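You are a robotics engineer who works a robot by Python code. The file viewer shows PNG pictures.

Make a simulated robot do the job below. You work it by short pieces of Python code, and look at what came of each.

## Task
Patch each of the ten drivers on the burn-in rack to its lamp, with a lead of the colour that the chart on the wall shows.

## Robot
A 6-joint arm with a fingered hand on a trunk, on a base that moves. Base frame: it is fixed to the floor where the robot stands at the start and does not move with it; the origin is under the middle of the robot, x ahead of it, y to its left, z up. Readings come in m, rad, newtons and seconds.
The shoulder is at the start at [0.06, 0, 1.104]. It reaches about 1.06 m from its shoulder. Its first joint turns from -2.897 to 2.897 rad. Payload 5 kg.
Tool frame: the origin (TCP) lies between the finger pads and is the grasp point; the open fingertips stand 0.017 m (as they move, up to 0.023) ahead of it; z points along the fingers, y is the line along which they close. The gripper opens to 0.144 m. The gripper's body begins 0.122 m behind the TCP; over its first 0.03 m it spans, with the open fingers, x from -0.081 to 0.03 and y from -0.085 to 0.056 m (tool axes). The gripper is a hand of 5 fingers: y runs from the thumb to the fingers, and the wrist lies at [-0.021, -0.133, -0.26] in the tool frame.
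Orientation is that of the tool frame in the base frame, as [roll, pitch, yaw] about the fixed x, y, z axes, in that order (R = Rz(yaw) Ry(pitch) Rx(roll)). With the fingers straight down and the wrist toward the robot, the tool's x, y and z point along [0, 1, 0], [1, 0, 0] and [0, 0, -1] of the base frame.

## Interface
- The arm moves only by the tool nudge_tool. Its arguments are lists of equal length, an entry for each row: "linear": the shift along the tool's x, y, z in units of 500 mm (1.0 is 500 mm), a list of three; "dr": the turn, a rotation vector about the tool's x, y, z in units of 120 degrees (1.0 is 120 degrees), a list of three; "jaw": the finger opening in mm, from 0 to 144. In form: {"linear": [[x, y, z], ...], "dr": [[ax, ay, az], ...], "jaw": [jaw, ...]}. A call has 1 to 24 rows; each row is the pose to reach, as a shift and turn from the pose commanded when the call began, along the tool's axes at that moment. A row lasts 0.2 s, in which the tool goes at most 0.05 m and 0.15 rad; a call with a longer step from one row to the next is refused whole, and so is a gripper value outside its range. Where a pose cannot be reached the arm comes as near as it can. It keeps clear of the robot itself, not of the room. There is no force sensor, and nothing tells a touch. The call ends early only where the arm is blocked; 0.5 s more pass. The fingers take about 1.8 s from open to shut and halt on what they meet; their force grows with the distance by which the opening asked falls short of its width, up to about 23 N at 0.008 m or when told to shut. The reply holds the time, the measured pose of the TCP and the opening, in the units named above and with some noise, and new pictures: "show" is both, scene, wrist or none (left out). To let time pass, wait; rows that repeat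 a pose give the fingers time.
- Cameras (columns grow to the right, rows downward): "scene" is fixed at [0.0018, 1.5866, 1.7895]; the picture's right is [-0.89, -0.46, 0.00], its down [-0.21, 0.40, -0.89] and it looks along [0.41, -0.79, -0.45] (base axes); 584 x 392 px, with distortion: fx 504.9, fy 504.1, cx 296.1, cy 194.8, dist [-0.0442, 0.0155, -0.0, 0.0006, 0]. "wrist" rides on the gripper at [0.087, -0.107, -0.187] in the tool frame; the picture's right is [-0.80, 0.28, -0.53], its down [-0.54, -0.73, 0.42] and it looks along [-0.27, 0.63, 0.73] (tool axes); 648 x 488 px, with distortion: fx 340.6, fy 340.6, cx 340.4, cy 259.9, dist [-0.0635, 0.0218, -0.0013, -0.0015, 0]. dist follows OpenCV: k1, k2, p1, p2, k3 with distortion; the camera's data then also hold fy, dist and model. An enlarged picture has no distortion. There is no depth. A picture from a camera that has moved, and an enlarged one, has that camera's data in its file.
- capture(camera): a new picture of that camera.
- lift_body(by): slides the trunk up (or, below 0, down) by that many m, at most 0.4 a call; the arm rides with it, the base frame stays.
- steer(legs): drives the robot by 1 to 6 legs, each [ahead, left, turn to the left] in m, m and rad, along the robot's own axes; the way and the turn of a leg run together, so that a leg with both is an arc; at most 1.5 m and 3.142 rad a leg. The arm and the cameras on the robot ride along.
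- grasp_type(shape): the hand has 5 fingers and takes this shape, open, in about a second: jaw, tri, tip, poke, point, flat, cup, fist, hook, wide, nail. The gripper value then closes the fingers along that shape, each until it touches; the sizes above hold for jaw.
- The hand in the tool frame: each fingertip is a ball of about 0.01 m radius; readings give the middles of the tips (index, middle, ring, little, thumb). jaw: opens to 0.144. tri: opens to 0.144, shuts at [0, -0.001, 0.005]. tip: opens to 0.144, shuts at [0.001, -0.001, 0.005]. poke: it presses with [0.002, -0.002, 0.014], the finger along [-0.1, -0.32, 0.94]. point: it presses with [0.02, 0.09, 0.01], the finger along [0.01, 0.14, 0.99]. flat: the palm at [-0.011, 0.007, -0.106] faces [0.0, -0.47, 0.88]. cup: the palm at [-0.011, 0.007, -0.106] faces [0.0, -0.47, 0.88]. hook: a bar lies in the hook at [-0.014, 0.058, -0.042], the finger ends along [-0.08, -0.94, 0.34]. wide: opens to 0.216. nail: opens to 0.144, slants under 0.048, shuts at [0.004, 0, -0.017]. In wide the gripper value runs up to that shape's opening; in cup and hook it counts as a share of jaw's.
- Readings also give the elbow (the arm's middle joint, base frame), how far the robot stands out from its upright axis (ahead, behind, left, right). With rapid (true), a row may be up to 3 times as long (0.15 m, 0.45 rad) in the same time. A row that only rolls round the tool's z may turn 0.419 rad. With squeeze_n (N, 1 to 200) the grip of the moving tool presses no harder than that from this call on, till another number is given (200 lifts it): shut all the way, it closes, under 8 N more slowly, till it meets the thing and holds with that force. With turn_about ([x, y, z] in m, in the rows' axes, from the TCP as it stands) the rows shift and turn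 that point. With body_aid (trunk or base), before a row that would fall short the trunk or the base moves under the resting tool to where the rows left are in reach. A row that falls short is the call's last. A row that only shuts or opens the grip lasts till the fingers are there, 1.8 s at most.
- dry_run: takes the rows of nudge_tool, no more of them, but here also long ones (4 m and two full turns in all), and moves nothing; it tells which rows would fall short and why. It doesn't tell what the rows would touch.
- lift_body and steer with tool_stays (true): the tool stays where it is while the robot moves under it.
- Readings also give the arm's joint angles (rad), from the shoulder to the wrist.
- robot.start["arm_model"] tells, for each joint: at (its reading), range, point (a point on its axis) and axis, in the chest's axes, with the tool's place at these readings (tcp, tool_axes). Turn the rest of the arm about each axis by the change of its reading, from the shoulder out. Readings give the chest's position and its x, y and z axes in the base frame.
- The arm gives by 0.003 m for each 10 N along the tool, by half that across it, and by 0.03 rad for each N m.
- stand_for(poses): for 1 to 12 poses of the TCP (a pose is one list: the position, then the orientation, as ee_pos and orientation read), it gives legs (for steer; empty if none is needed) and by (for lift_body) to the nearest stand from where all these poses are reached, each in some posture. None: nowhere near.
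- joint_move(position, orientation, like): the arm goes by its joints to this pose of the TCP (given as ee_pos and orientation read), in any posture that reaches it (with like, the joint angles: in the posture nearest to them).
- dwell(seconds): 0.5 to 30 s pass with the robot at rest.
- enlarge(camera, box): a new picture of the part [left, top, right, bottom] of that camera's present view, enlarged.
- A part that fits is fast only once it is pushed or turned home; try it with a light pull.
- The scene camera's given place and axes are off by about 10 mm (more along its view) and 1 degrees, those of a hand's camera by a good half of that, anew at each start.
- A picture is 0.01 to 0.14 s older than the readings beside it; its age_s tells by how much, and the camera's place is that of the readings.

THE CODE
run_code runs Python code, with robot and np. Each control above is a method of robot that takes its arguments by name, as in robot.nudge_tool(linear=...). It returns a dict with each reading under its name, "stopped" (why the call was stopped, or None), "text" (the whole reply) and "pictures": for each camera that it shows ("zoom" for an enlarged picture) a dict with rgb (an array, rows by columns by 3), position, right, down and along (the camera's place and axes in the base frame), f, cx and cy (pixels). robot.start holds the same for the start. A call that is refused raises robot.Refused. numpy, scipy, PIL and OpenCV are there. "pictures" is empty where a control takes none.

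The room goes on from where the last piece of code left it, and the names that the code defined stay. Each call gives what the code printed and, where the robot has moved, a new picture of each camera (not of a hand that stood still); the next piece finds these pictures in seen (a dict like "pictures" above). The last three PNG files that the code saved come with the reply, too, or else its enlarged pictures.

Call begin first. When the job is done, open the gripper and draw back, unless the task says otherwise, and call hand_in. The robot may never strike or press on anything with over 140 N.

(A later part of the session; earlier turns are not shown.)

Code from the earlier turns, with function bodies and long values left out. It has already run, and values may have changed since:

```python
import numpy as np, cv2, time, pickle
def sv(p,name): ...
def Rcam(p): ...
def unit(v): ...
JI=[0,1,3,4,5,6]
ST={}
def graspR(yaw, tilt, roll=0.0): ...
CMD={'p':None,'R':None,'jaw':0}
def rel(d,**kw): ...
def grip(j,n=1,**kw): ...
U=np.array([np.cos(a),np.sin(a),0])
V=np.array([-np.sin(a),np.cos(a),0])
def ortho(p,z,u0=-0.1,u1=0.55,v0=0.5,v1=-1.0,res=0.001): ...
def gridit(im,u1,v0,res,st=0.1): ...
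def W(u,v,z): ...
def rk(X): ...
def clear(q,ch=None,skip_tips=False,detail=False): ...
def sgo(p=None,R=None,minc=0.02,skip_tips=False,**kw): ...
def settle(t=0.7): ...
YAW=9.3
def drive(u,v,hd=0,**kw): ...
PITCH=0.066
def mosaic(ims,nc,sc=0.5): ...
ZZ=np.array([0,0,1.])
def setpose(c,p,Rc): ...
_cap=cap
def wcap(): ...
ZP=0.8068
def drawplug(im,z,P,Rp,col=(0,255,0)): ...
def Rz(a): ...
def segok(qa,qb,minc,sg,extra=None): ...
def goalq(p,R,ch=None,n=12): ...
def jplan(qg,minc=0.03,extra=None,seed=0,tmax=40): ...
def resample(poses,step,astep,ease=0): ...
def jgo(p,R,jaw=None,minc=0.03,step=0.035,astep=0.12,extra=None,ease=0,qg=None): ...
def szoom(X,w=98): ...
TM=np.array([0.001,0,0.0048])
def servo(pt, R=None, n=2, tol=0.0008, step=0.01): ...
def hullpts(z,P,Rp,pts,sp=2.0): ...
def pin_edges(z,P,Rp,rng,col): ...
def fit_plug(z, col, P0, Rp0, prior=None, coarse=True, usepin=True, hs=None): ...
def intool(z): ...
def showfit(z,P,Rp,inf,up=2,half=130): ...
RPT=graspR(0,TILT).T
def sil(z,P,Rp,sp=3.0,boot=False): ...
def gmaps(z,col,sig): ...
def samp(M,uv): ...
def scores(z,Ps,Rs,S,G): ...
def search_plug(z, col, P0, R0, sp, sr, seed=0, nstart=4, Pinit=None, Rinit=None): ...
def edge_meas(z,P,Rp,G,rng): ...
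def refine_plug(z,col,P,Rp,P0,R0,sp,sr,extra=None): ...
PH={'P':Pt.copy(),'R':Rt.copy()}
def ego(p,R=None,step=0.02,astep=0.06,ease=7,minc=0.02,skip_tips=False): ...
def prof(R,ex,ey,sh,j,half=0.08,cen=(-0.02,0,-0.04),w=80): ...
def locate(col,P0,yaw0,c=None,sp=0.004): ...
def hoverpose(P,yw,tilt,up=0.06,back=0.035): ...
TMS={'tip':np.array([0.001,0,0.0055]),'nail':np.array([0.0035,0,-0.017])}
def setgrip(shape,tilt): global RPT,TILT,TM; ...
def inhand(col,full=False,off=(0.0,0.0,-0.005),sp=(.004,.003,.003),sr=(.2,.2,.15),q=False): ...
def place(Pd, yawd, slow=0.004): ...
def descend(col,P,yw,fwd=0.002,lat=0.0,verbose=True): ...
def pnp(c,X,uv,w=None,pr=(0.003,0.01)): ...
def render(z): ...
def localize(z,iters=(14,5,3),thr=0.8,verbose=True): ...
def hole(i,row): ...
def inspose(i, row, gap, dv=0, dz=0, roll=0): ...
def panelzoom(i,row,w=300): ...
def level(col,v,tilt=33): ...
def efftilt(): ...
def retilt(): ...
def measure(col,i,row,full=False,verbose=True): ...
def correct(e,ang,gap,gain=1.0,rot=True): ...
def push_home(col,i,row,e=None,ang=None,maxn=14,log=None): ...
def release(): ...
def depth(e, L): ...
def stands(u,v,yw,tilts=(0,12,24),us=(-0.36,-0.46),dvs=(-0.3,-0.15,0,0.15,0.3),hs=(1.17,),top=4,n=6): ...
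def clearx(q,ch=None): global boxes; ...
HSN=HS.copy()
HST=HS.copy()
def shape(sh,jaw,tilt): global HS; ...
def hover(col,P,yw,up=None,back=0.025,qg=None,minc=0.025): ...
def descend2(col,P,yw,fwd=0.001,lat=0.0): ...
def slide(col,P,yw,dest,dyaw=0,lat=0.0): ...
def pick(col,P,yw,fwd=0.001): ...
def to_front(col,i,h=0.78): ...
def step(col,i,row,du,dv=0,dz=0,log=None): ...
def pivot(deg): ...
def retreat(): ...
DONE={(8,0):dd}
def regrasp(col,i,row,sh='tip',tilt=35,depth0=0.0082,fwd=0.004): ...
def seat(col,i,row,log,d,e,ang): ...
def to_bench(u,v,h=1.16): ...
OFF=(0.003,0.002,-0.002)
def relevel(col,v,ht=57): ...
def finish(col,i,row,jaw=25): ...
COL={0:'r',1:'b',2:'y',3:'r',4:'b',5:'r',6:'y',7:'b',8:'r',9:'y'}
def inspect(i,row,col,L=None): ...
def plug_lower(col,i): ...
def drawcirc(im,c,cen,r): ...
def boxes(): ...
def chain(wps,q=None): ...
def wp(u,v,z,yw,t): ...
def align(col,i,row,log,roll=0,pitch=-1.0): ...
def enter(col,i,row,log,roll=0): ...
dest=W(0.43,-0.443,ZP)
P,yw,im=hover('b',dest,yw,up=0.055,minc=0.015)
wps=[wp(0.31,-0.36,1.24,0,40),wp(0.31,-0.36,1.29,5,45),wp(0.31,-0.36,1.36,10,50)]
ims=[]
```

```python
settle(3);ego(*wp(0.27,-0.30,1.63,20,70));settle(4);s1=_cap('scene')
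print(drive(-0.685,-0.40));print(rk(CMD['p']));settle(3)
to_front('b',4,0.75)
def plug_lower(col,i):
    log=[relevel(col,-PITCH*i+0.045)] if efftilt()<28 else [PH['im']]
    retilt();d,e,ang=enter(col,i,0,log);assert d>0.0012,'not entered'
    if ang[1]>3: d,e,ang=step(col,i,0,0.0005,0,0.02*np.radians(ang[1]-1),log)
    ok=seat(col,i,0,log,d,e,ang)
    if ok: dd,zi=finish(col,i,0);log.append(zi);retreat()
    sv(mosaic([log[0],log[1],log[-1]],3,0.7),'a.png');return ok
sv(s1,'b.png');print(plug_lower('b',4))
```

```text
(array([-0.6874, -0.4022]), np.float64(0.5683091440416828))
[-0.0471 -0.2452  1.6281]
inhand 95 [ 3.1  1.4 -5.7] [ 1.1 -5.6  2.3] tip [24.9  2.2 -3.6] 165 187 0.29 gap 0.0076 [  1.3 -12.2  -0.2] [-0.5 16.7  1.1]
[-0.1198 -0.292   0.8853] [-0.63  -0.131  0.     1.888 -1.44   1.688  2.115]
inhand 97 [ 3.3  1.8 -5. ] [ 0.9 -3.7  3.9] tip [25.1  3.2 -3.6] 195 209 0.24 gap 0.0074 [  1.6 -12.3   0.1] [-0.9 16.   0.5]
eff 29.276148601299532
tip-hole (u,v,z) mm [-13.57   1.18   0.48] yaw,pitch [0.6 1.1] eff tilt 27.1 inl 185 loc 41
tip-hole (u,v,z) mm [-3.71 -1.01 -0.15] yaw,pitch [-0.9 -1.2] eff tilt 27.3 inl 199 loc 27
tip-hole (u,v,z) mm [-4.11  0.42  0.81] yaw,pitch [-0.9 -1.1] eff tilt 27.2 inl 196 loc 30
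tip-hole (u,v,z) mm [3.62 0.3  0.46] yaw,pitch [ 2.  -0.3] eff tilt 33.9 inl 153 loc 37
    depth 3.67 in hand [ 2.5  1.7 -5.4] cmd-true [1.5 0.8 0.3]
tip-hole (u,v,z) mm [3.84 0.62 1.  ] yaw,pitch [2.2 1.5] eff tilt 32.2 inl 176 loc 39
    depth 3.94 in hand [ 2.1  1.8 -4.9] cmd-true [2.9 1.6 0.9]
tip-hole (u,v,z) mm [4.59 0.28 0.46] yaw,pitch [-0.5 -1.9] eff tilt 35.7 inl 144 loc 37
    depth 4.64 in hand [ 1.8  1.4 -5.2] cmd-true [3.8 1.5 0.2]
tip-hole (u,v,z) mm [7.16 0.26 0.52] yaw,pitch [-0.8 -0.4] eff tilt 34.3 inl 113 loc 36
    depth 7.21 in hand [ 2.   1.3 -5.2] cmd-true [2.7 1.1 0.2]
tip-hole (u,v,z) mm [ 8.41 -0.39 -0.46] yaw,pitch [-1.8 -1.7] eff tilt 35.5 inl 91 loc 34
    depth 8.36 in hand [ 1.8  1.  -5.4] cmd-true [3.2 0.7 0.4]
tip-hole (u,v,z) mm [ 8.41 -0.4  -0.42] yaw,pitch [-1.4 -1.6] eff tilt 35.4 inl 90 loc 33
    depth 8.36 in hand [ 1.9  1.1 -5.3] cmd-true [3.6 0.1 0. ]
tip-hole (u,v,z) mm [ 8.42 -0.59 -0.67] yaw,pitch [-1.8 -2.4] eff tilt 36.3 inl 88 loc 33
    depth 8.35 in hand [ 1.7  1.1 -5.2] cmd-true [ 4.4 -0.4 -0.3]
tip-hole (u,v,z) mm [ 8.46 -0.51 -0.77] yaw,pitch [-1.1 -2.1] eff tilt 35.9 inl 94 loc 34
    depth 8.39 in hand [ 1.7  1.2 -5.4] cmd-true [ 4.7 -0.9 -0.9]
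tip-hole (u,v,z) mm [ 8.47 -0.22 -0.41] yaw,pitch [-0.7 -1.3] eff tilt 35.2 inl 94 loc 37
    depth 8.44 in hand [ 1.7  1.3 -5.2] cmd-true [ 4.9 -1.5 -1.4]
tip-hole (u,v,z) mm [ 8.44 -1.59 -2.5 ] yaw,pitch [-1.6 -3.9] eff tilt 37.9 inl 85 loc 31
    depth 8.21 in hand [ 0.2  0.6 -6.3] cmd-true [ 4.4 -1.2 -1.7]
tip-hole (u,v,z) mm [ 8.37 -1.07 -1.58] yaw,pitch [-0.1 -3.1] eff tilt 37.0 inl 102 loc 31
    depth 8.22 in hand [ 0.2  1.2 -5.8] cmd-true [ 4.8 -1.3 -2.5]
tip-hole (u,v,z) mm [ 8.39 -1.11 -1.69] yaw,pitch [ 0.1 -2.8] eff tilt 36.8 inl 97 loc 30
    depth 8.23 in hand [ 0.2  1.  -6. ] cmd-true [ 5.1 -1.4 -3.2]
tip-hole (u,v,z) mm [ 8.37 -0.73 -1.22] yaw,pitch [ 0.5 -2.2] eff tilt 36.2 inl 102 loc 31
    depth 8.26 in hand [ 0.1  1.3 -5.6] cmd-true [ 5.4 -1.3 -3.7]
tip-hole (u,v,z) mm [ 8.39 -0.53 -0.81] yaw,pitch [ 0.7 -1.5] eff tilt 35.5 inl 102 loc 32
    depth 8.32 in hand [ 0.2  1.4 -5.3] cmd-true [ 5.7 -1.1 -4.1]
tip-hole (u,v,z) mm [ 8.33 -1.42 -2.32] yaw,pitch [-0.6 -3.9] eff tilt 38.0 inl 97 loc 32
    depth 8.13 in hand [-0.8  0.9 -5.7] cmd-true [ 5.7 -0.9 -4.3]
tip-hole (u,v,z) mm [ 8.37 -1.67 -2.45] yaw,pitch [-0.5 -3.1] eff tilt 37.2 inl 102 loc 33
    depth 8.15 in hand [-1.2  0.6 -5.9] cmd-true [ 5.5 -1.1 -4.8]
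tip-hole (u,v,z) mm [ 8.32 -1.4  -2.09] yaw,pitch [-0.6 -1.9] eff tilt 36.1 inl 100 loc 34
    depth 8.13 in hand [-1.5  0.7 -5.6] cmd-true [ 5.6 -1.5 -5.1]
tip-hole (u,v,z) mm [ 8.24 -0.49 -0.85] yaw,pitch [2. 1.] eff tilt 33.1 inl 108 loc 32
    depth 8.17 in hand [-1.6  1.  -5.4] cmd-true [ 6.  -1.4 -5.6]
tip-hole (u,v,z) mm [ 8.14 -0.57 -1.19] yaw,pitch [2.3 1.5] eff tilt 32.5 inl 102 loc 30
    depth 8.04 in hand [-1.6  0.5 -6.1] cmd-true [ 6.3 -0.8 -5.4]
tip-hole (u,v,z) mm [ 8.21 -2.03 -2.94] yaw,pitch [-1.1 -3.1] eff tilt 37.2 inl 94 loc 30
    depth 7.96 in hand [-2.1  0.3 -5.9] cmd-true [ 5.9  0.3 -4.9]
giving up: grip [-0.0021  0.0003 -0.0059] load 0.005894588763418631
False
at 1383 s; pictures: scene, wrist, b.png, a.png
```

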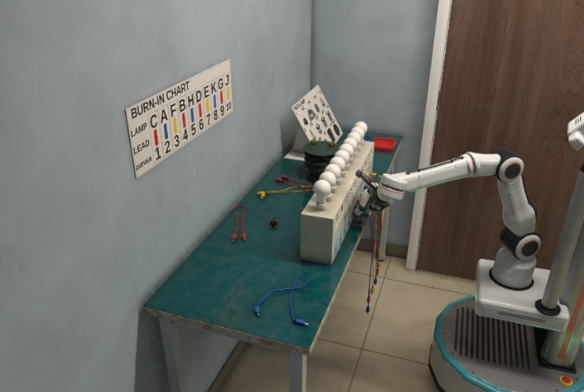

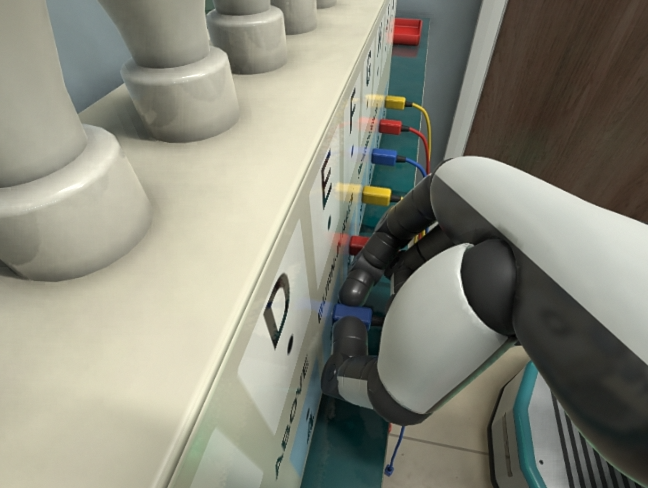

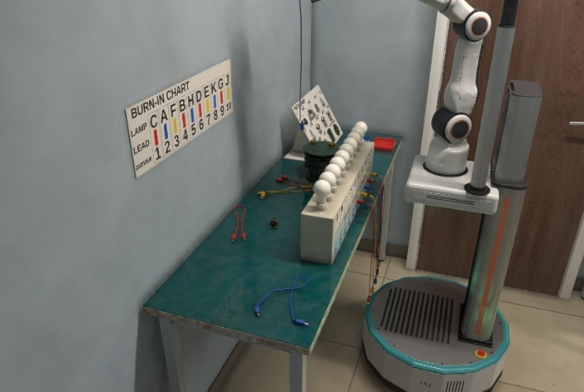

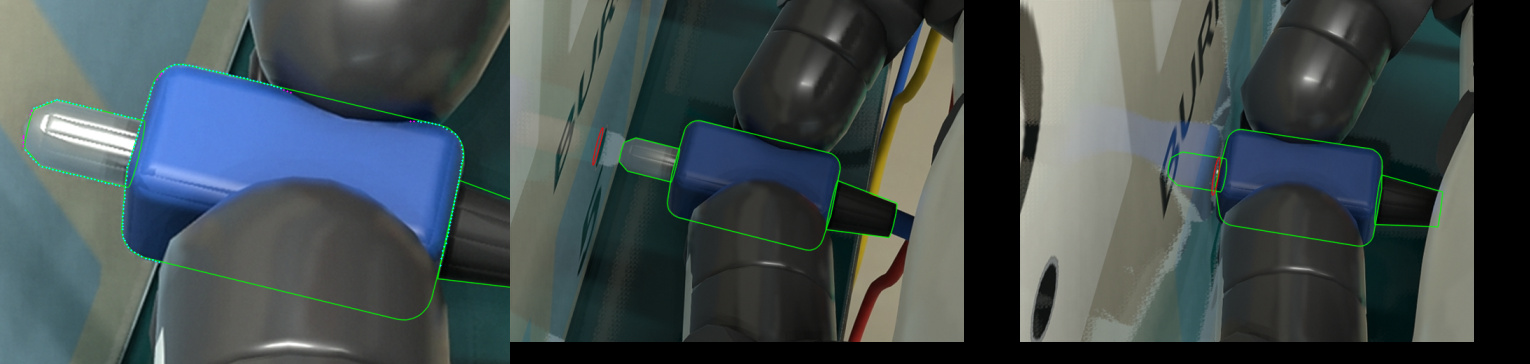

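```python
rel(ZZ*0.0045-U*0.0035,step=0.002);grip(25,1);grip(25,1)
def measure_in(col,i,row):
    # pin inside the socket: fit with its axis held to the socket's mouth
    settle(0.8);L=localize(wcap(),verbose=False);inhand(col,False,off=OFF,q=True);z=setpose(PH['z'],L['position'],Rcam(L));Hh=hole(i,row)
    P=L['ap']+L['aR']@PH['P'];Rp=L['aR']@PH['R']
    def ex(P,Rp):
        a=Rp[:,0];X=P+a*((Hh+U*0.002-P)@U)/(a@U)-Hh;return np.array([X@V-0.0001,X[2]+0.0001])/0.00012
    e0=rk(P+Rp[:,0]*0.0219)-rk(Hh)
    if e0[0]>0.0025 and np.hypot(e0[1],e0[2])<0.004:
        d=unit(P-L['position']);t=-(e0[1]*(d@V)+e0[2]*d[2])/((d@V)**2+d[2]**2)
        P,Rp,inf=refine_plug(z,col,P+d*t,Rp,P,Rz(YAW),[.003]*3,[.08,.1,.1],ex);PH['P']=L['aR'].T@(P-L['ap']);PH['R']=L['aR'].T@Rp;PH['inl']=inf['inl']
    ax=Rp[:,0];e=rk(P+ax*0.0219)-rk(Hh);ang=np.degrees([np.arctan2(ax@V,ax@U),np.arcsin(ax[2])]);PH['L']=L
    return e,ang,drawplug(z['rgb'],z,P,Rp),L,e0
def step(col,i,row,du,dv=0,dz=0,log=None):
    if du or dv or dz: rel(U*du+V*dv+ZZ*dz,step=0.002)
    e,ang,zi,L,e0=measure_in(col,i,row);d=e[0]
    print('  depth %.2f'%(d*1e3),'raw',(e0*1e3).round(1),'yaw,pitch',ang.round(1),'in hand',(RPT.T@(PH['P']-TM)*1e3).round(1),'cmd-true',((rk(CMD['p'])-rk(L['ap']))*1e3).round(1),PH['inl'],L['loc']['n'])
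    if log is not None: log.append(zi)
    return d,e,ang
def seat(col,i,row,log,d,e,ang):
    last=0;n8=0
    for k in range(18):
        fx=(RPT.T@(PH['P']-TM));load=(rk(CMD['p'])-rk(PH['L']['ap']))[0]-PH['load0']
        if d>0.0081: n8+=1
        if d>0.00855 or (d>0.0083 and d-last<0.00012 and load>0.0025) or n8>4: return d>0.0082
        if fx[0]<-0.002 or load>0.0075: print('giving up: grip',fx,'load',load);return False
        if d>0.0075: du=0.0003 if (np.abs(ang).max()>1.8 and load>0.0025) else 0.001
        else: du=0.002 if load<0.003 else 0.0013
        db=lambda a:np.sign(a)*max(abs(a)-0.5,0);last=d
        d,e,ang=step(col,i,row,du,np.clip(np.radians(db(ang[0]))*0.025,-.0013,.0013),np.clip(np.radians(db(ang[1]))*0.015,-.0007,.0007),log)
    return False
def finish(col,i,row,jaw=25):
    load=(rk(CMD['p'])-rk(PH['L']['ap']))[0]-PH['load0'];rel(-U*np.clip(load-0.002,0.0005,0.004),step=0.002);grip(jaw,1);grip(jaw,1)
    log=[];dd,e,ang=step(col,i,row,0,0,0,log);print('released depth %.2f'%(dd*1e3));DONE[(i,row)]=dd;return dd,log[0]
inhand('b',True);log=[];d,e,ang=step('b',4,0,0,0,0,log);sv(log[0],'a.png')
```

```text
inhand 110 [-2.5  4.8 -2.2] [ 1.6 -3.7  8. ] tip [19.2  7.8 -0.8] 190 216 0.23 gap 0.0259 [  0.6 -24.3  -2.5] [-1.5 25.1 -0.3]
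  depth 8.31 raw [ 8.1 -1.8 -3. ] yaw,pitch [2.2 1.9] in hand [-1.9  4.4 -3.3] cmd-true [3.1 3.2 1. ] 197 32
at 1386 s; pictures: scene, wrist, a.png
```

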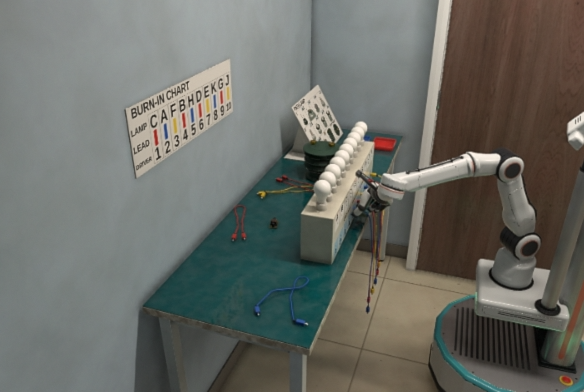

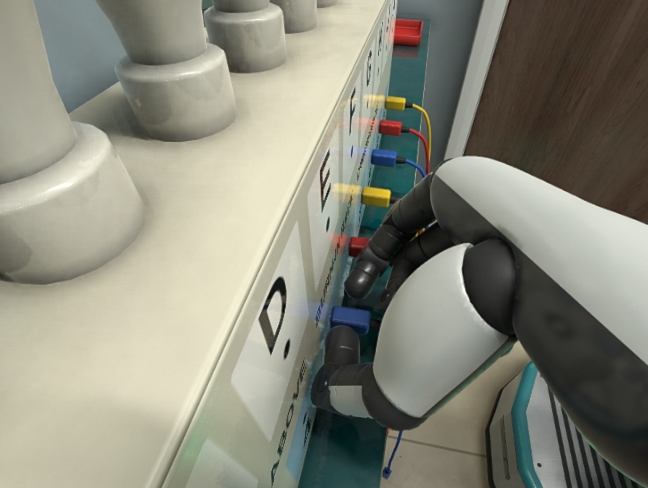

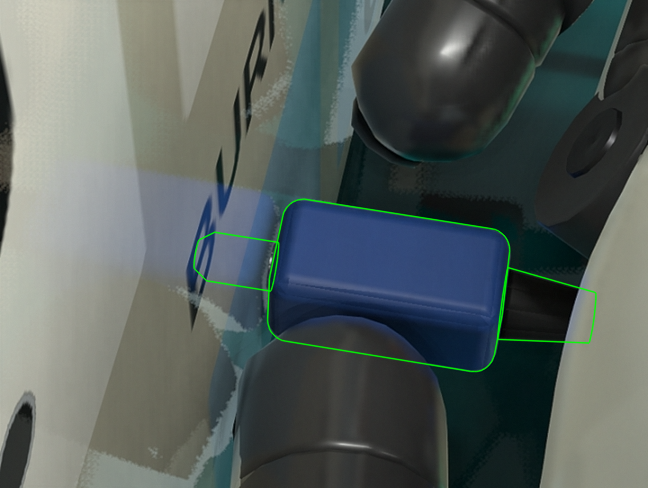

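```python
rel(-U*0.007+V*0.002,step=0.003);retreat();sgo(W(-0.06,-0.36,0.93),graspR(YAW,30));settle();L=localize(wcap())
ims=[inspect(i,0,COL[i],L)[1] for i in(4,5,6)]
sv(mosaic(ims,3,1),'a.png')
```

```text
loc n 39 med 0.19 shift [ 0.4 -0.3  0.3] [-2.1  0.4 -1.6]
socket 4 0 b tip [8.18 0.12 0.23] [-0.9 -0.9  1.6] 194 loc 39
socket 5 0 r tip [ 7.73  0.12 -0.29] [2.7 1.  2.4] 163 loc 39
socket 6 0 y tip [ 8.32 -0.16 -0.25] [ 2.5  0.3 -0.5] 167 loc 39
at 1392 s; pictures: scene, wrist, a.png
```

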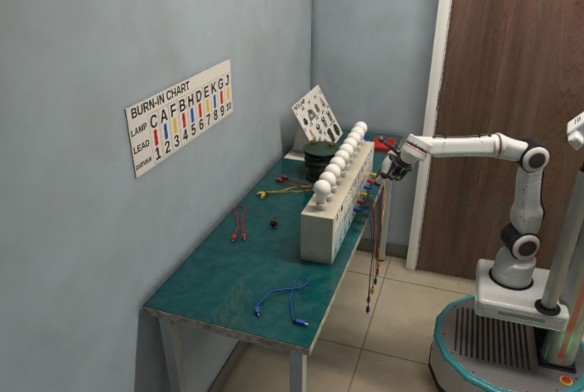

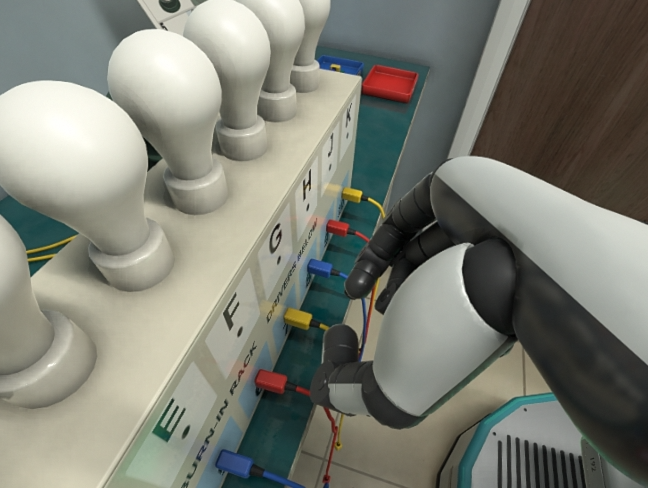

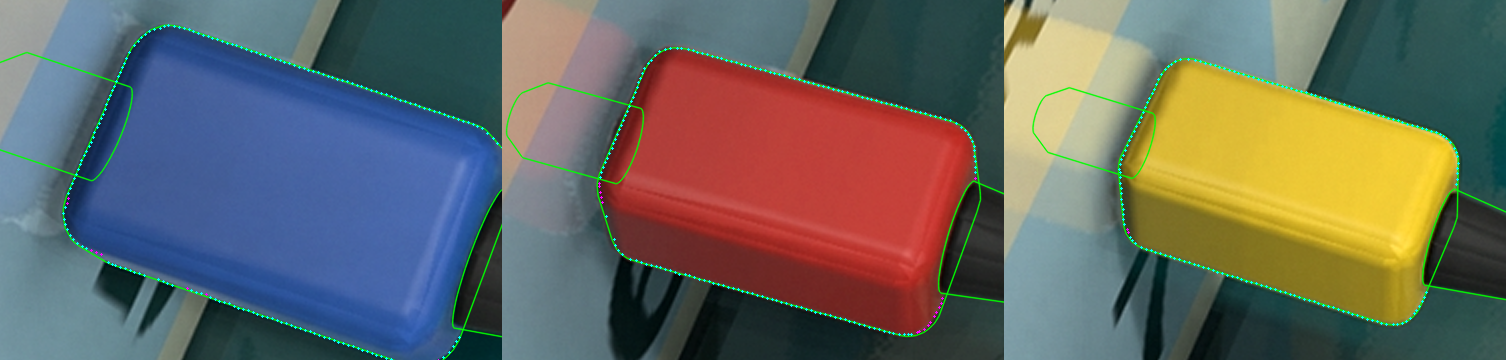

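```python
DONE[(4,0)]=0.00818;DONE[(5,0)]=0.00773
finish.__defaults__=(21,)
to_bench(-0.37,0.14,1.17)
shape('tip',21,12)
P,yw,im=hover('r',W(0.348,-0.012,ZP),YAW+120,minc=0.02);sv(im,'a.png');print(ST['q'],clear(ST['q']))
```

```text
(array([-0.3748,  0.1333]), np.float64(1.1985627186855883))
locate 144 [ 0.3481 -0.0098  0.807 ] [ -0.3  -0.5 130.2] yaw rel 121.8 239 248
[ 0.473  0.997  0.     1.176  0.55   1.07  -1.702] (0.0145, 'wall', 11)
at 1414 s; pictures: scene, wrist, a.png
```

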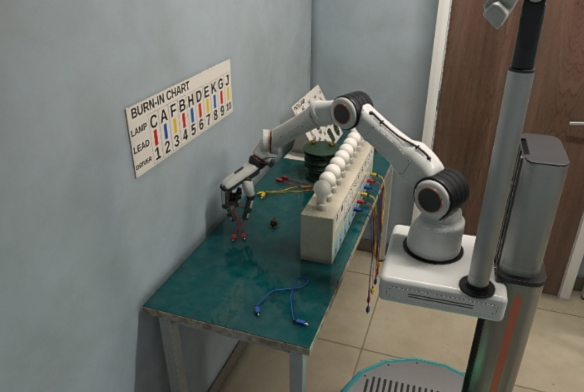

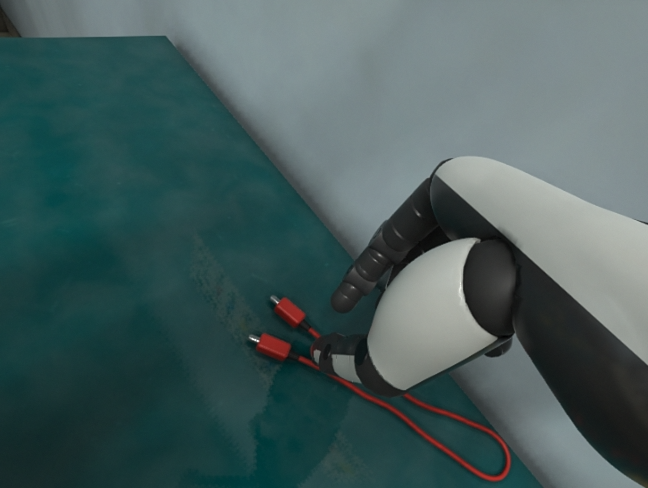

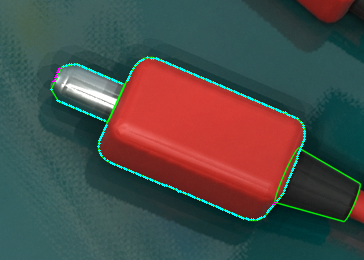

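```python
dest=W(0.30,0.005,ZP)
for t in(12,18,24):
    HS=HSN;R=graspR(YAW+128,t);print(t,[(q[JI].round(2).tolist(),clearx(q)) for q in goalq(dest+ZZ*0.004-R@TMS['nail'],R)])
HS=HST
ims=slide('r',P,yw,dest,5,lat=-0.002)
shape('nail',24,22)
P,yw,im=hover('r',dest,yw+5,up=0.055,minc=0.015);ims.append(im)
ims+=pick('r',P,yw,0.0012)
sv(mosaic(ims,3,0.7),'a.png')
```

```text
12 [([0.48, 0.99, 1.42, 0.7, 0.99, -2.02], (0.0417, 'bulbs', 33))]
18 [([0.49, 1.06, 1.31, 0.61, 1.13, -1.95], (0.0389, 'bulbs', 32))]
24 [([0.51, 1.14, 1.2, 0.53, 1.27, -1.91], (0.0364, 'bulbs', 32))]
inhand 122 [  1.1  -0.5 -17.8] [-0.4 -0.6  0.4] tip [ 23.   -0.4 -17.6] 191 196 0.19 gap 0.0195 [  0.3 -20.2  -0.3] [-0.7 21.6  0.1]
inhand 128 [-0.4 -3.1 -4.9] [-1.3 -0.4  0.2] tip [21.5 -3.  -4.7] 216 249 0.24 gap 0.0222 [  0.3 -20.2  -0.3] [-1.4 20.6  0.9]
locate 163 [0.2966 0.0027 0.8074] [ -0.8  -0.9 134.7] yaw rel 126.4 265 279
inhand 146 [  1.5   1.2 -14.5] [-2.3 -0.7 -0. ] tip [ 23.4   1.2 -14.3] 229 244 0.17 gap 0.024 [ -0.  -21.8  -1.5] [-0.9 23.1 -0.1]
inhand 159 [ 2.1  2.1 -3.6] [-1.8 -0.7  0.1] tip [24.   2.1 -3.4] 248 262 0.19 gap 0.024 [ -0.  -21.8  -1.5] [-1.1 24.   0.9]
inhand 127 [ 2.2  2.3 -2.8] [-0.7  0.1  1.7] tip [24.1  3.  -2.9] 175 196 0.29 gap 0.0072 [  1.9 -11.3  -0.7] [-0.  17.6  0.9]
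at 1444 s; pictures: scene, wrist, a.png
```

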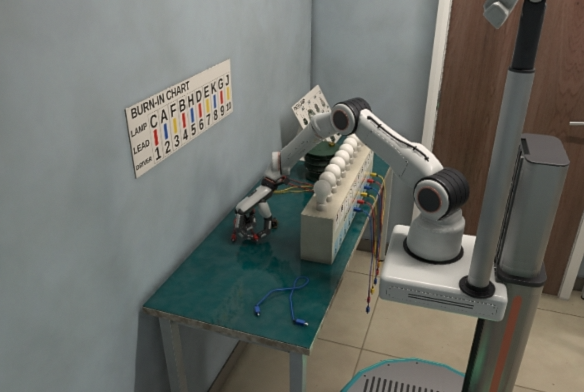

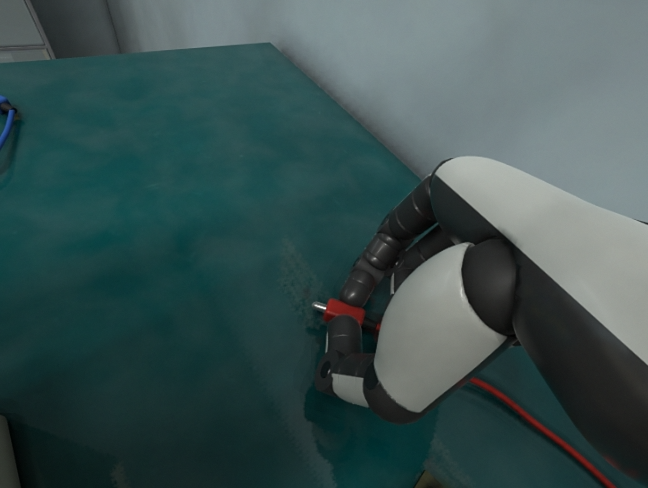

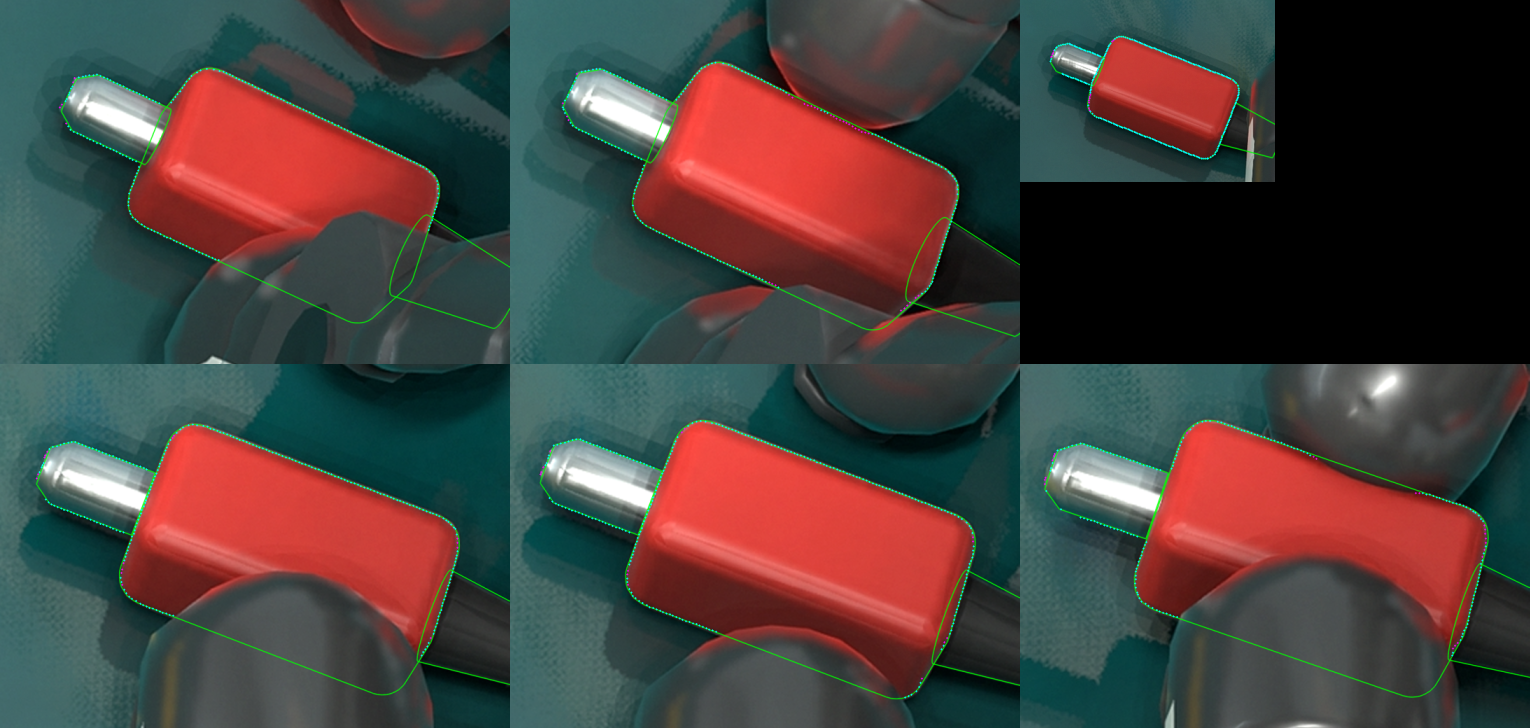

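```python
wps=[wp(0.31,0.03,1.0,120,24),wp(0.32,0.05,1.2,100,30),wp(0.32,0.07,1.38,70,45),wp(0.25,0.24,1.42,15,60)]
chain(wps);ims=[]
for p,R in wps:
    ego(p,R,minc=0.01,skip_tips=True,ease=4,step=0.018,astep=0.07);ims.append(szoom(W(0.3,0.0,0.9),150))
sv(mosaic(ims,2,0.8),'a.png');inhand('r')
```

```text
[0.31 0.03 1.  ] {'q': array([ 0.4779,  0.7258,  0.    ,  1.3781,  0.4798,  1.3306, -1.6316]), 'err': 0.0, 'jump': 0.05, 'margin': 1.03, 'clear': (0.0403, 'table', 0)}
[0.32 0.05 1.2 ] {'q': array([ 0.4706,  0.418 ,  0.    ,  1.389 ,  0.453 ,  1.3537, -1.1129]), 'err': 0.0, 'jump': 0.05, 'margin': 0.87, 'clear': (0.0704, 'wall', 9)}
[0.32 0.07 1.38] {'q': array([ 0.46  ,  0.1071,  0.    ,  1.4714,  0.519 ,  1.1524, -0.3965]), 'err': 0.0, 'jump': 0.09, 'margin': 0.56, 'clear': (0.0844, 'wall', 1)}
[0.25 0.24 1.42] {'q': array([-0.4968, -0.2893,  0.    ,  1.9168, -1.4411,  1.1776,  2.2806]), 'err': 0.0, 'jump': 0.29, 'margin': 0.09, 'clear': (0.107, 'wall', 1)}
inhand 106 [ 2.8  2.3 -3.3] [ 2.  -4.8  3.7] tip [24.6  3.7 -1.4] 170 185 0.29 gap 0.0076 [  2.4 -11.7   0.2] [-0.  17.6  0.9]
at 1461 s; pictures: scene, wrist, a.png
```

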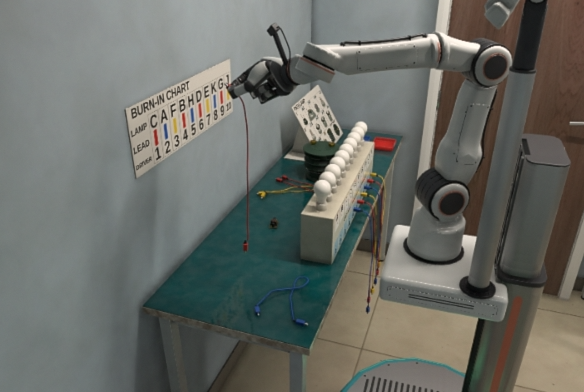

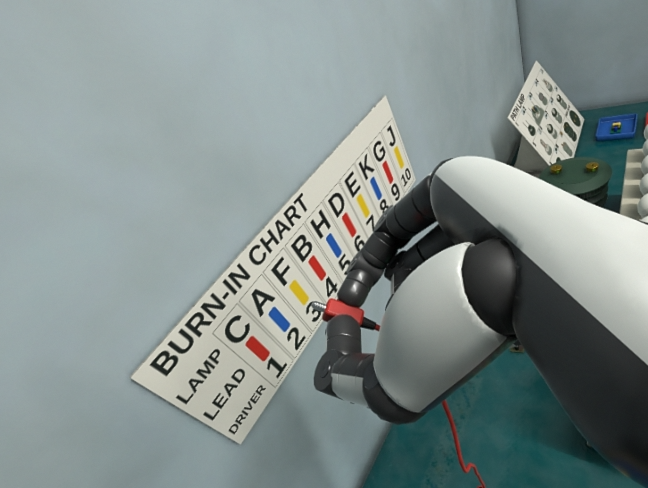

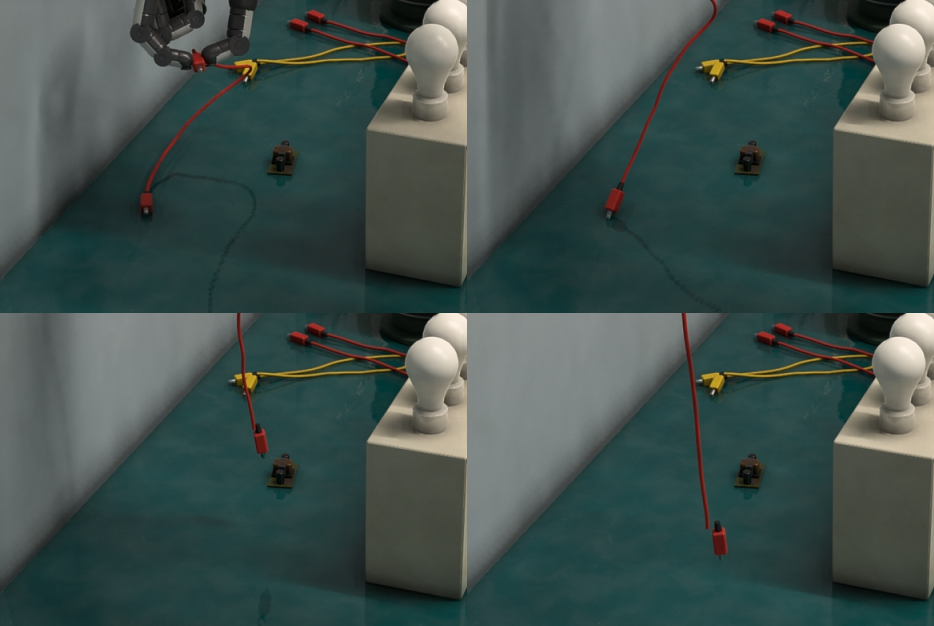

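```python
print(drive(-0.685,0.12));settle(2)
to_front('r',3,0.75)
print(plug_lower('r',3))
```

```text
(array([-0.6946,  0.1198]), np.float64(0.33912602598935315))
inhand 101 [ 2.6  2.2 -3.1] [-1.5 -7.3  3.4] tip [24.3  3.5 -0.3] 151 192 0.44 gap 0.0075 [  1.5 -12.7  -0.3] [-0.4 16.6  1.2]
[-0.0977 -0.2017  0.8832] [-0.63  -0.119  0.     1.88  -1.435  1.677  2.122]
inhand 89 [ 2.6  2.  -3.8] [ 2.3 -1.7  3.4] tip [24.5  3.3 -3.1] 170 191 0.31 gap 0.007 [  1.6 -12.7  -0. ] [-0.6 16.6  1.1]
eff 31.2180428570026
tip-hole (u,v,z) mm [-13.46  -1.23   2.25] yaw,pitch [0.3 2.1] eff tilt 28.2 inl 178 loc 46
tip-hole (u,v,z) mm [-4.9   0.11  0.42] yaw,pitch [-1.1 -1. ] eff tilt 28.4 inl 182 loc 35
  depth 3.61 raw [3.6 0.3 0.4] yaw,pitch [3.  2.9] in hand [ 2.   1.5 -4.3] cmd-true [1.8 2.3 0. ] 179 35
  depth 4.29 raw [4.3 0.3 0.4] yaw,pitch [0.9 3.5] in hand [ 1.9  1.2 -4.4] cmd-true [3.  2.3 0.8] 165 37
  depth 7.05 raw [ 7.  -1.3 -1. ] yaw,pitch [-1.6  0.8] in hand [ 2.1  1.1 -4.6] cmd-true [2.5 1.8 0.2] 103 35
  depth 8.37 raw [ 8.4 -0.8 -1.1] yaw,pitch [-2.   0.4] in hand [ 2.1  1.  -4.5] cmd-true [3.1 0.9 0.4] 107 31
  depth 8.42 raw [ 8.4 -0.4 -0.5] yaw,pitch [-1.1  0.7] in hand [ 2.   1.1 -4.5] cmd-true [3.2 0.5 0.5] 115 31
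  depth 8.39 raw [ 8.4 -0.7 -1.2] yaw,pitch [-1.   0.3] in hand [-0.5  1.6 -4.9] cmd-true [0.2 1.3 0.1] 169 24
released depth 8.39
True
at 1526 s; pictures: scene, wrist, a.png
```

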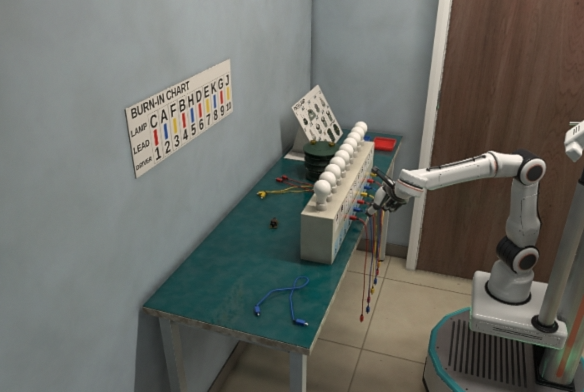

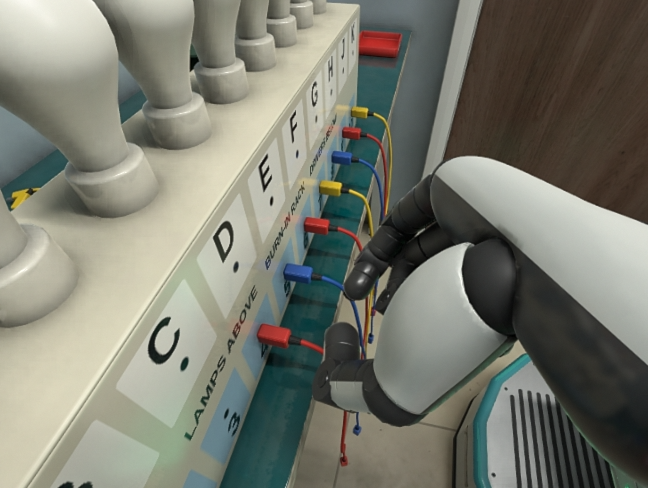

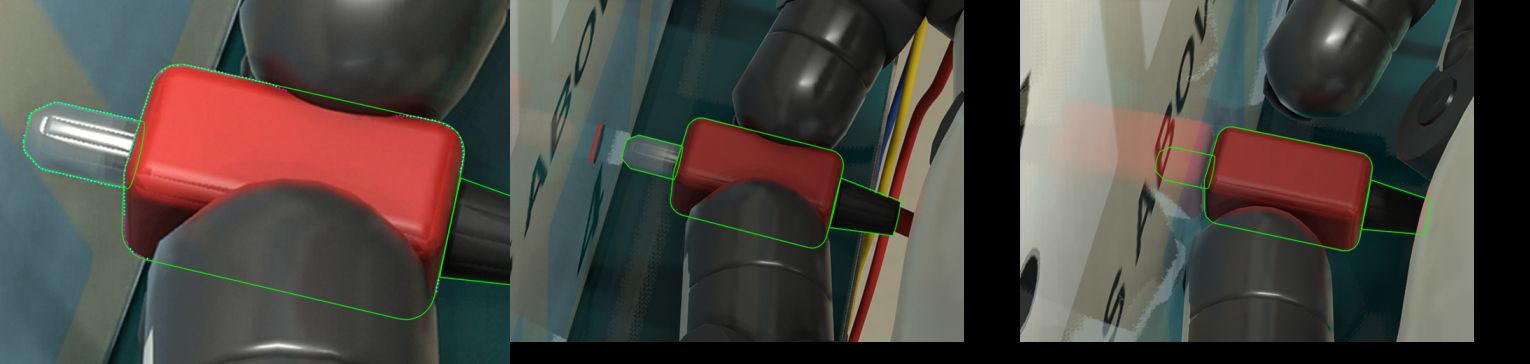

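```python
to_bench(-0.37,-0.35,1.17)
shape('tip',21,20)
jgo(W(0.33,-0.40,1.0),graspR(YAW+35,15));settle();c1=wcap()
sv(gridit(ortho(c1,ZP,u0=0.1,u1=0.5,v0=-0.2,v1=-0.65,res=0.0005),0.5,-0.2,0.0005,0.05),'b.png')
```

```text
(array([-0.3697, -0.3527]), np.float64(0.28183024647626986))
at 1546 s; pictures: scene, wrist, b.png
```

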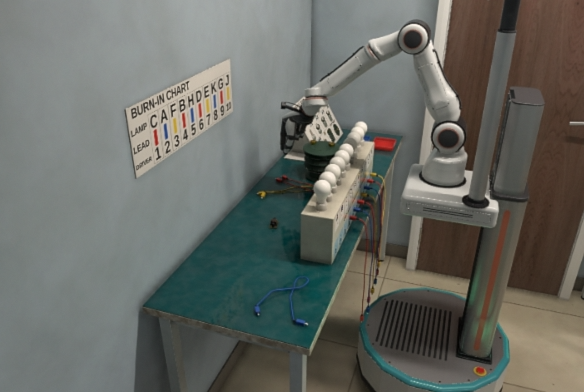

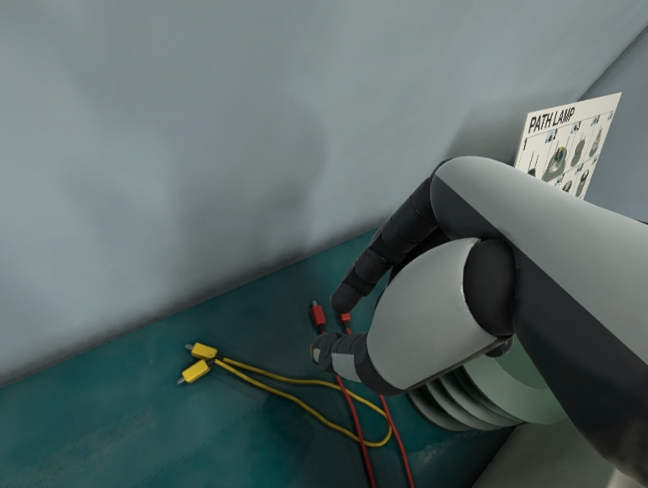

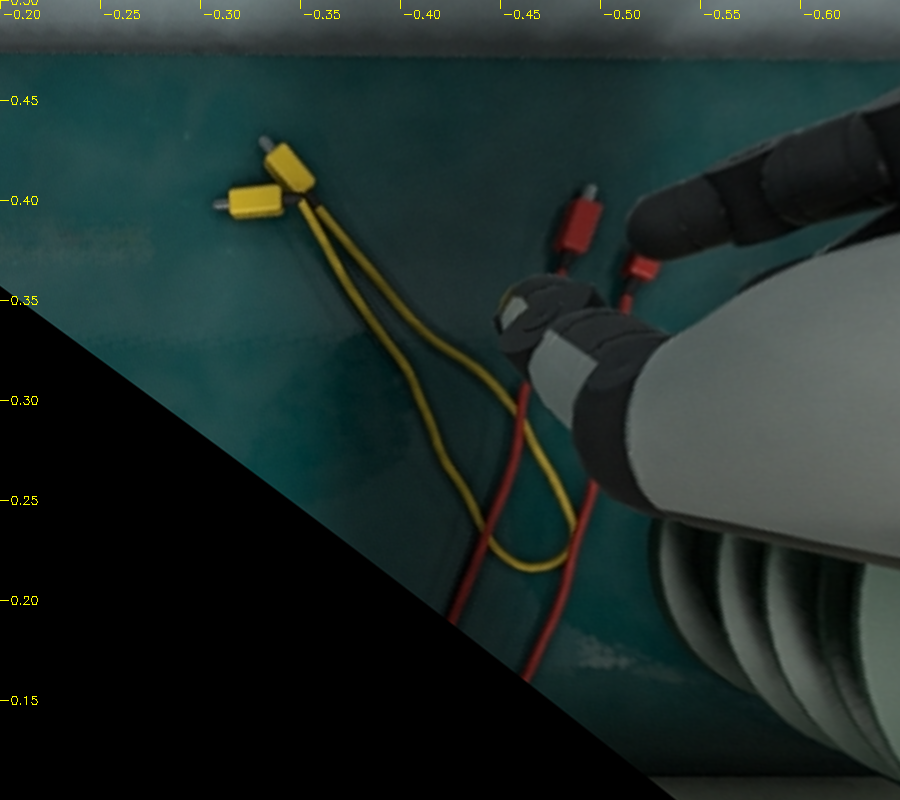

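```python
import inspect as _ins, types
g=dict(globals())
out=[]
for k,v in g.items():
    if isinstance(v,types.FunctionType):
        try: s=str(_ins.signature(v))
        except Exception as e: s='?'
        try: _ins.getsource(v); has='src'
        except Exception: has='-'
        out.append(f"{k}{s[:150]} [{has}]")
print('\n'.join(out))
```

```text
sv(p, name) [-]
Kof(p) [-]
Dof(p) [-]
Rcam(p) [-]
ray(p, uv) [-]
proj(p, X) [-]
onplane(p, uv, val, ax=2) [-]
tri(obs) [-]
rpy2R(o) [-]
R2rpy(R) [-]
unit(v) [-]
least_squares(fun, x0, jac='2-point', bounds=(-inf, inf), method='trf', ftol=1e-08, xtol=1e-08, gtol=1e-08, x_scale=None, loss='linear', f_scale=1.0, diff_step=Non [src]
rodr(a, t) [-]
fk(q, full=False) [-]
ik_local(p, R, q0, it=40) [-]
upd(r) [-]
chest() [-]
ik_all(p, R, ch=None, n=30, seed=0) [-]
margin(q) [src]
graspR(yaw, tilt, roll=0.0) [-]
sync() [-]
rows_for(poses) [-]
interp(p0, R0, p1, R1, step=0.03, astep=0.1) [-]
runposes(poses, jaw=None, **kw) [-]
go(p=None, R=None, jaw=None, step=0.03, astep=0.1, **kw) [-]
rel(d, **kw) [-]
grip(j, n=1, **kw) [-]
simpath(poses, q=None, ch=None) [-]
jmove(p, R, like=None) [-]
cap(cam='wrist') [-]
zoom(box, cam='wrist') [-]
rk(X) [-]
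onface(p, uv, u=0) [src]
look(p, R=None, **kw) [src]
W(u, v, z) [-]
ortho(p, z, u0=-0.1, u1=0.55, v0=0.5, v1=-1.0, res=0.001) [src]
gridit(im, u1, v0, res, st=0.1) [src]
boxes() [src]
clear(q, ch=None, skip_tips=False, detail=False) [-]
check(poses, q=None, ch=None, skip_tips=False) [-]
sgo(p=None, R=None, minc=0.02, skip_tips=False, **kw) [-]
settle(t=0.7) [-]
rep() [src]
chest_at(u, v, h, hd=0) [src]
hangR(dyaw, tilt) [src]
basepose() [src]
drive(u, v, hd=0, **kw) [src]
trunk(h, **kw) [src]
camat(p, R, base=None) [src]
holes() [src]
vis(c, X) [src]
mosaic(ims, nc, sc=0.5) [src]
mark(c, uvs, col=(255, 0, 0), r=5) [src]
projf(p, X) [-]
patch(c, X0, ex, ey, half, res) [-]
findhole(c, X0, half=0.02, res=0.00025, rad=0.0034) [-]
setpose(c, p, Rc) [-]
setrack(x) [src]
model(x, c, src) [src]
res(x, src) [src]
avgpose(c) [src]
res2(y) [src]
_cap(cam='wrist') [-]
_zoom(box, cam='wrist') [-]
corr(c) [src]
wcap() [src]
wzoom(box) [src]
zoomat(X, sz=108, c=None) [src]
viewpose(X, R, dist, uv=(230, 300)) [src]
cscore(rgb, col) [-]
cmask(rgb, col) [-]
body_contour(z, col, seed_uv, openpx=0) [-]
rays(z, uv) [-]
boxdist(o, d, hs, r) [-]
rob(r, s=1.0) [src]
f2(yy, sc) [src]
fit_table(z, col, P0, yaw0, zc=None) [src]
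plugpts() [src]
circ(x, r, n=48) [src]
drawplug(im, z, P, Rp, col=(0, 255, 0)) [src]
Rz(a) [src]
tips() [src]
jdet(q) [-]
jseg(qa, qb, d=0.06) [-]
qpose(q, ch=None) [-]
segok(qa, qb, minc, sg, extra=None) [-]
goalq(p, R, ch=None, n=12) [-]
jplan(qg, minc=0.03, extra=None, seed=0, tmax=40) [-]
resample(poses, step, astep, ease=0) [-]
jgo(p, R, jaw=None, minc=0.03, step=0.035, astep=0.12, extra=None, ease=0, qg=None) [-]
szoom(X, w=98) [src]
servo(pt, R=None, n=2, tol=0.0008, step=0.01) [src]
hullpts(z, P, Rp, pts, sp=2.0) [-]
pin_edges(z, P, Rp, rng, col) [-]
fit_plug(z, col, P0, Rp0, prior=None, coarse=True, usepin=True, hs=None) [-]
intool(z) [-]
showfit(z, P, Rp, inf, up=2, half=130) [-]
sil(z, P, Rp, sp=3.0, boot=False) [-]
gmaps(z, col, sig) [-]
samp(M, uv) [-]
scores(z, Ps, Rs, S, G) [-]
search_plug(z, col, P0, R0, sp, sr, seed=0, nstart=4, Pinit=None, Rinit=None) [-]
edge_meas(z, P, Rp, G, rng) [-]
refine_plug(z, col, P, Rp, P0, R0, sp, sr, extra=None) [-]
inhand(col, full=False, off=(0.003, 0.002, -0.002), sp=(0.004, 0.002, 0.003), sr=(0.06, 0.2, 0.12), q=False) [src]
ego(p, R=None, step=0.02, astep=0.06, ease=7, minc=0.02, skip_tips=False) [src]
prof(R, ex, ey, sh, j, half=0.08, cen=(-0.02, 0, -0.04), w=80) [src]
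locate(col, P0, yaw0, c=None, sp=0.004) [src]
hoverpose(P, yw, tilt, up=0.06, back=0.035) [src]
setgrip(shape, tilt) [src]
place(Pd, yawd, slow=0.004) [src]
descend(col, P, yw, fwd=0.002, lat=0.0, verbose=True) [src]
pnp(c, X, uv, w=None, pr=(0.003, 0.01)) [src]
render(z) [-]
localize(z, iters=(14, 5, 3), thr=0.8, verbose=True) [-]
hole(i, row) [-]
inspose(i, row, gap, dv=0, dz=0, roll=0) [-]
panelzoom(i, row, w=300) [src]
level(col, v, tilt=33) [src]
efftilt() [src]
retilt() [src]
measure(col, i, row, full=False, verbose=True) [src]
correct(e, ang, gap, gain=1.0, rot=True) [src]
push_home(col, i, row, e=None, ang=None, maxn=14, log=None) [src]
release() [src]
regrasp(col, i, row, sh='tip', tilt=35, depth0=0.0082, fwd=0.004) [src]
depth(e, L) [src]
stands(u, v, yw, tilts=(0, 12, 24), us=(-0.36, -0.46), dvs=(-0.3, -0.15, 0, 0.15, 0.3), hs=(1.17,), top=4, n=6) [src]
_boxes() [src]
clearx(q, ch=None) [src]
shape(sh, jaw, tilt) [src]
hover(col, P, yw, up=None, back=0.025, qg=None, minc=0.025) [src]
descend2(col, P, yw, fwd=0.001, lat=0.0) [src]
slide(col, P, yw, dest, dyaw=0, lat=0.0) [src]
pick(col, P, yw, fwd=0.001) [src]
to_front(col, i, h=0.78) [src]
relevel(col, v, ht=57) [src]
align(col, i, row, log, roll=0, pitch=-1.0) [src]
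step(col, i, row, du, dv=0, dz=0, log=None) [src]
pivot(deg) [src]
finish(col, i, row, jaw=21) [src]
retreat() [src]
seat(col, i, row, log, d, e, ang) [src]
enter(col, i, row, log, roll=0) [src]
to_bench(u, v, h=1.16) [src]
inspect(i, row, col, L=None) [src]
plug_lower(col, i) [src]
drawcirc(im, c, cen, r) [src]
chain(wps, q=None) [src]
wp(u, v, z, yw, t) [src]
measure_in(col, i, row) [src]
at 1546 s; pictures: none, as the robot has not moved
```

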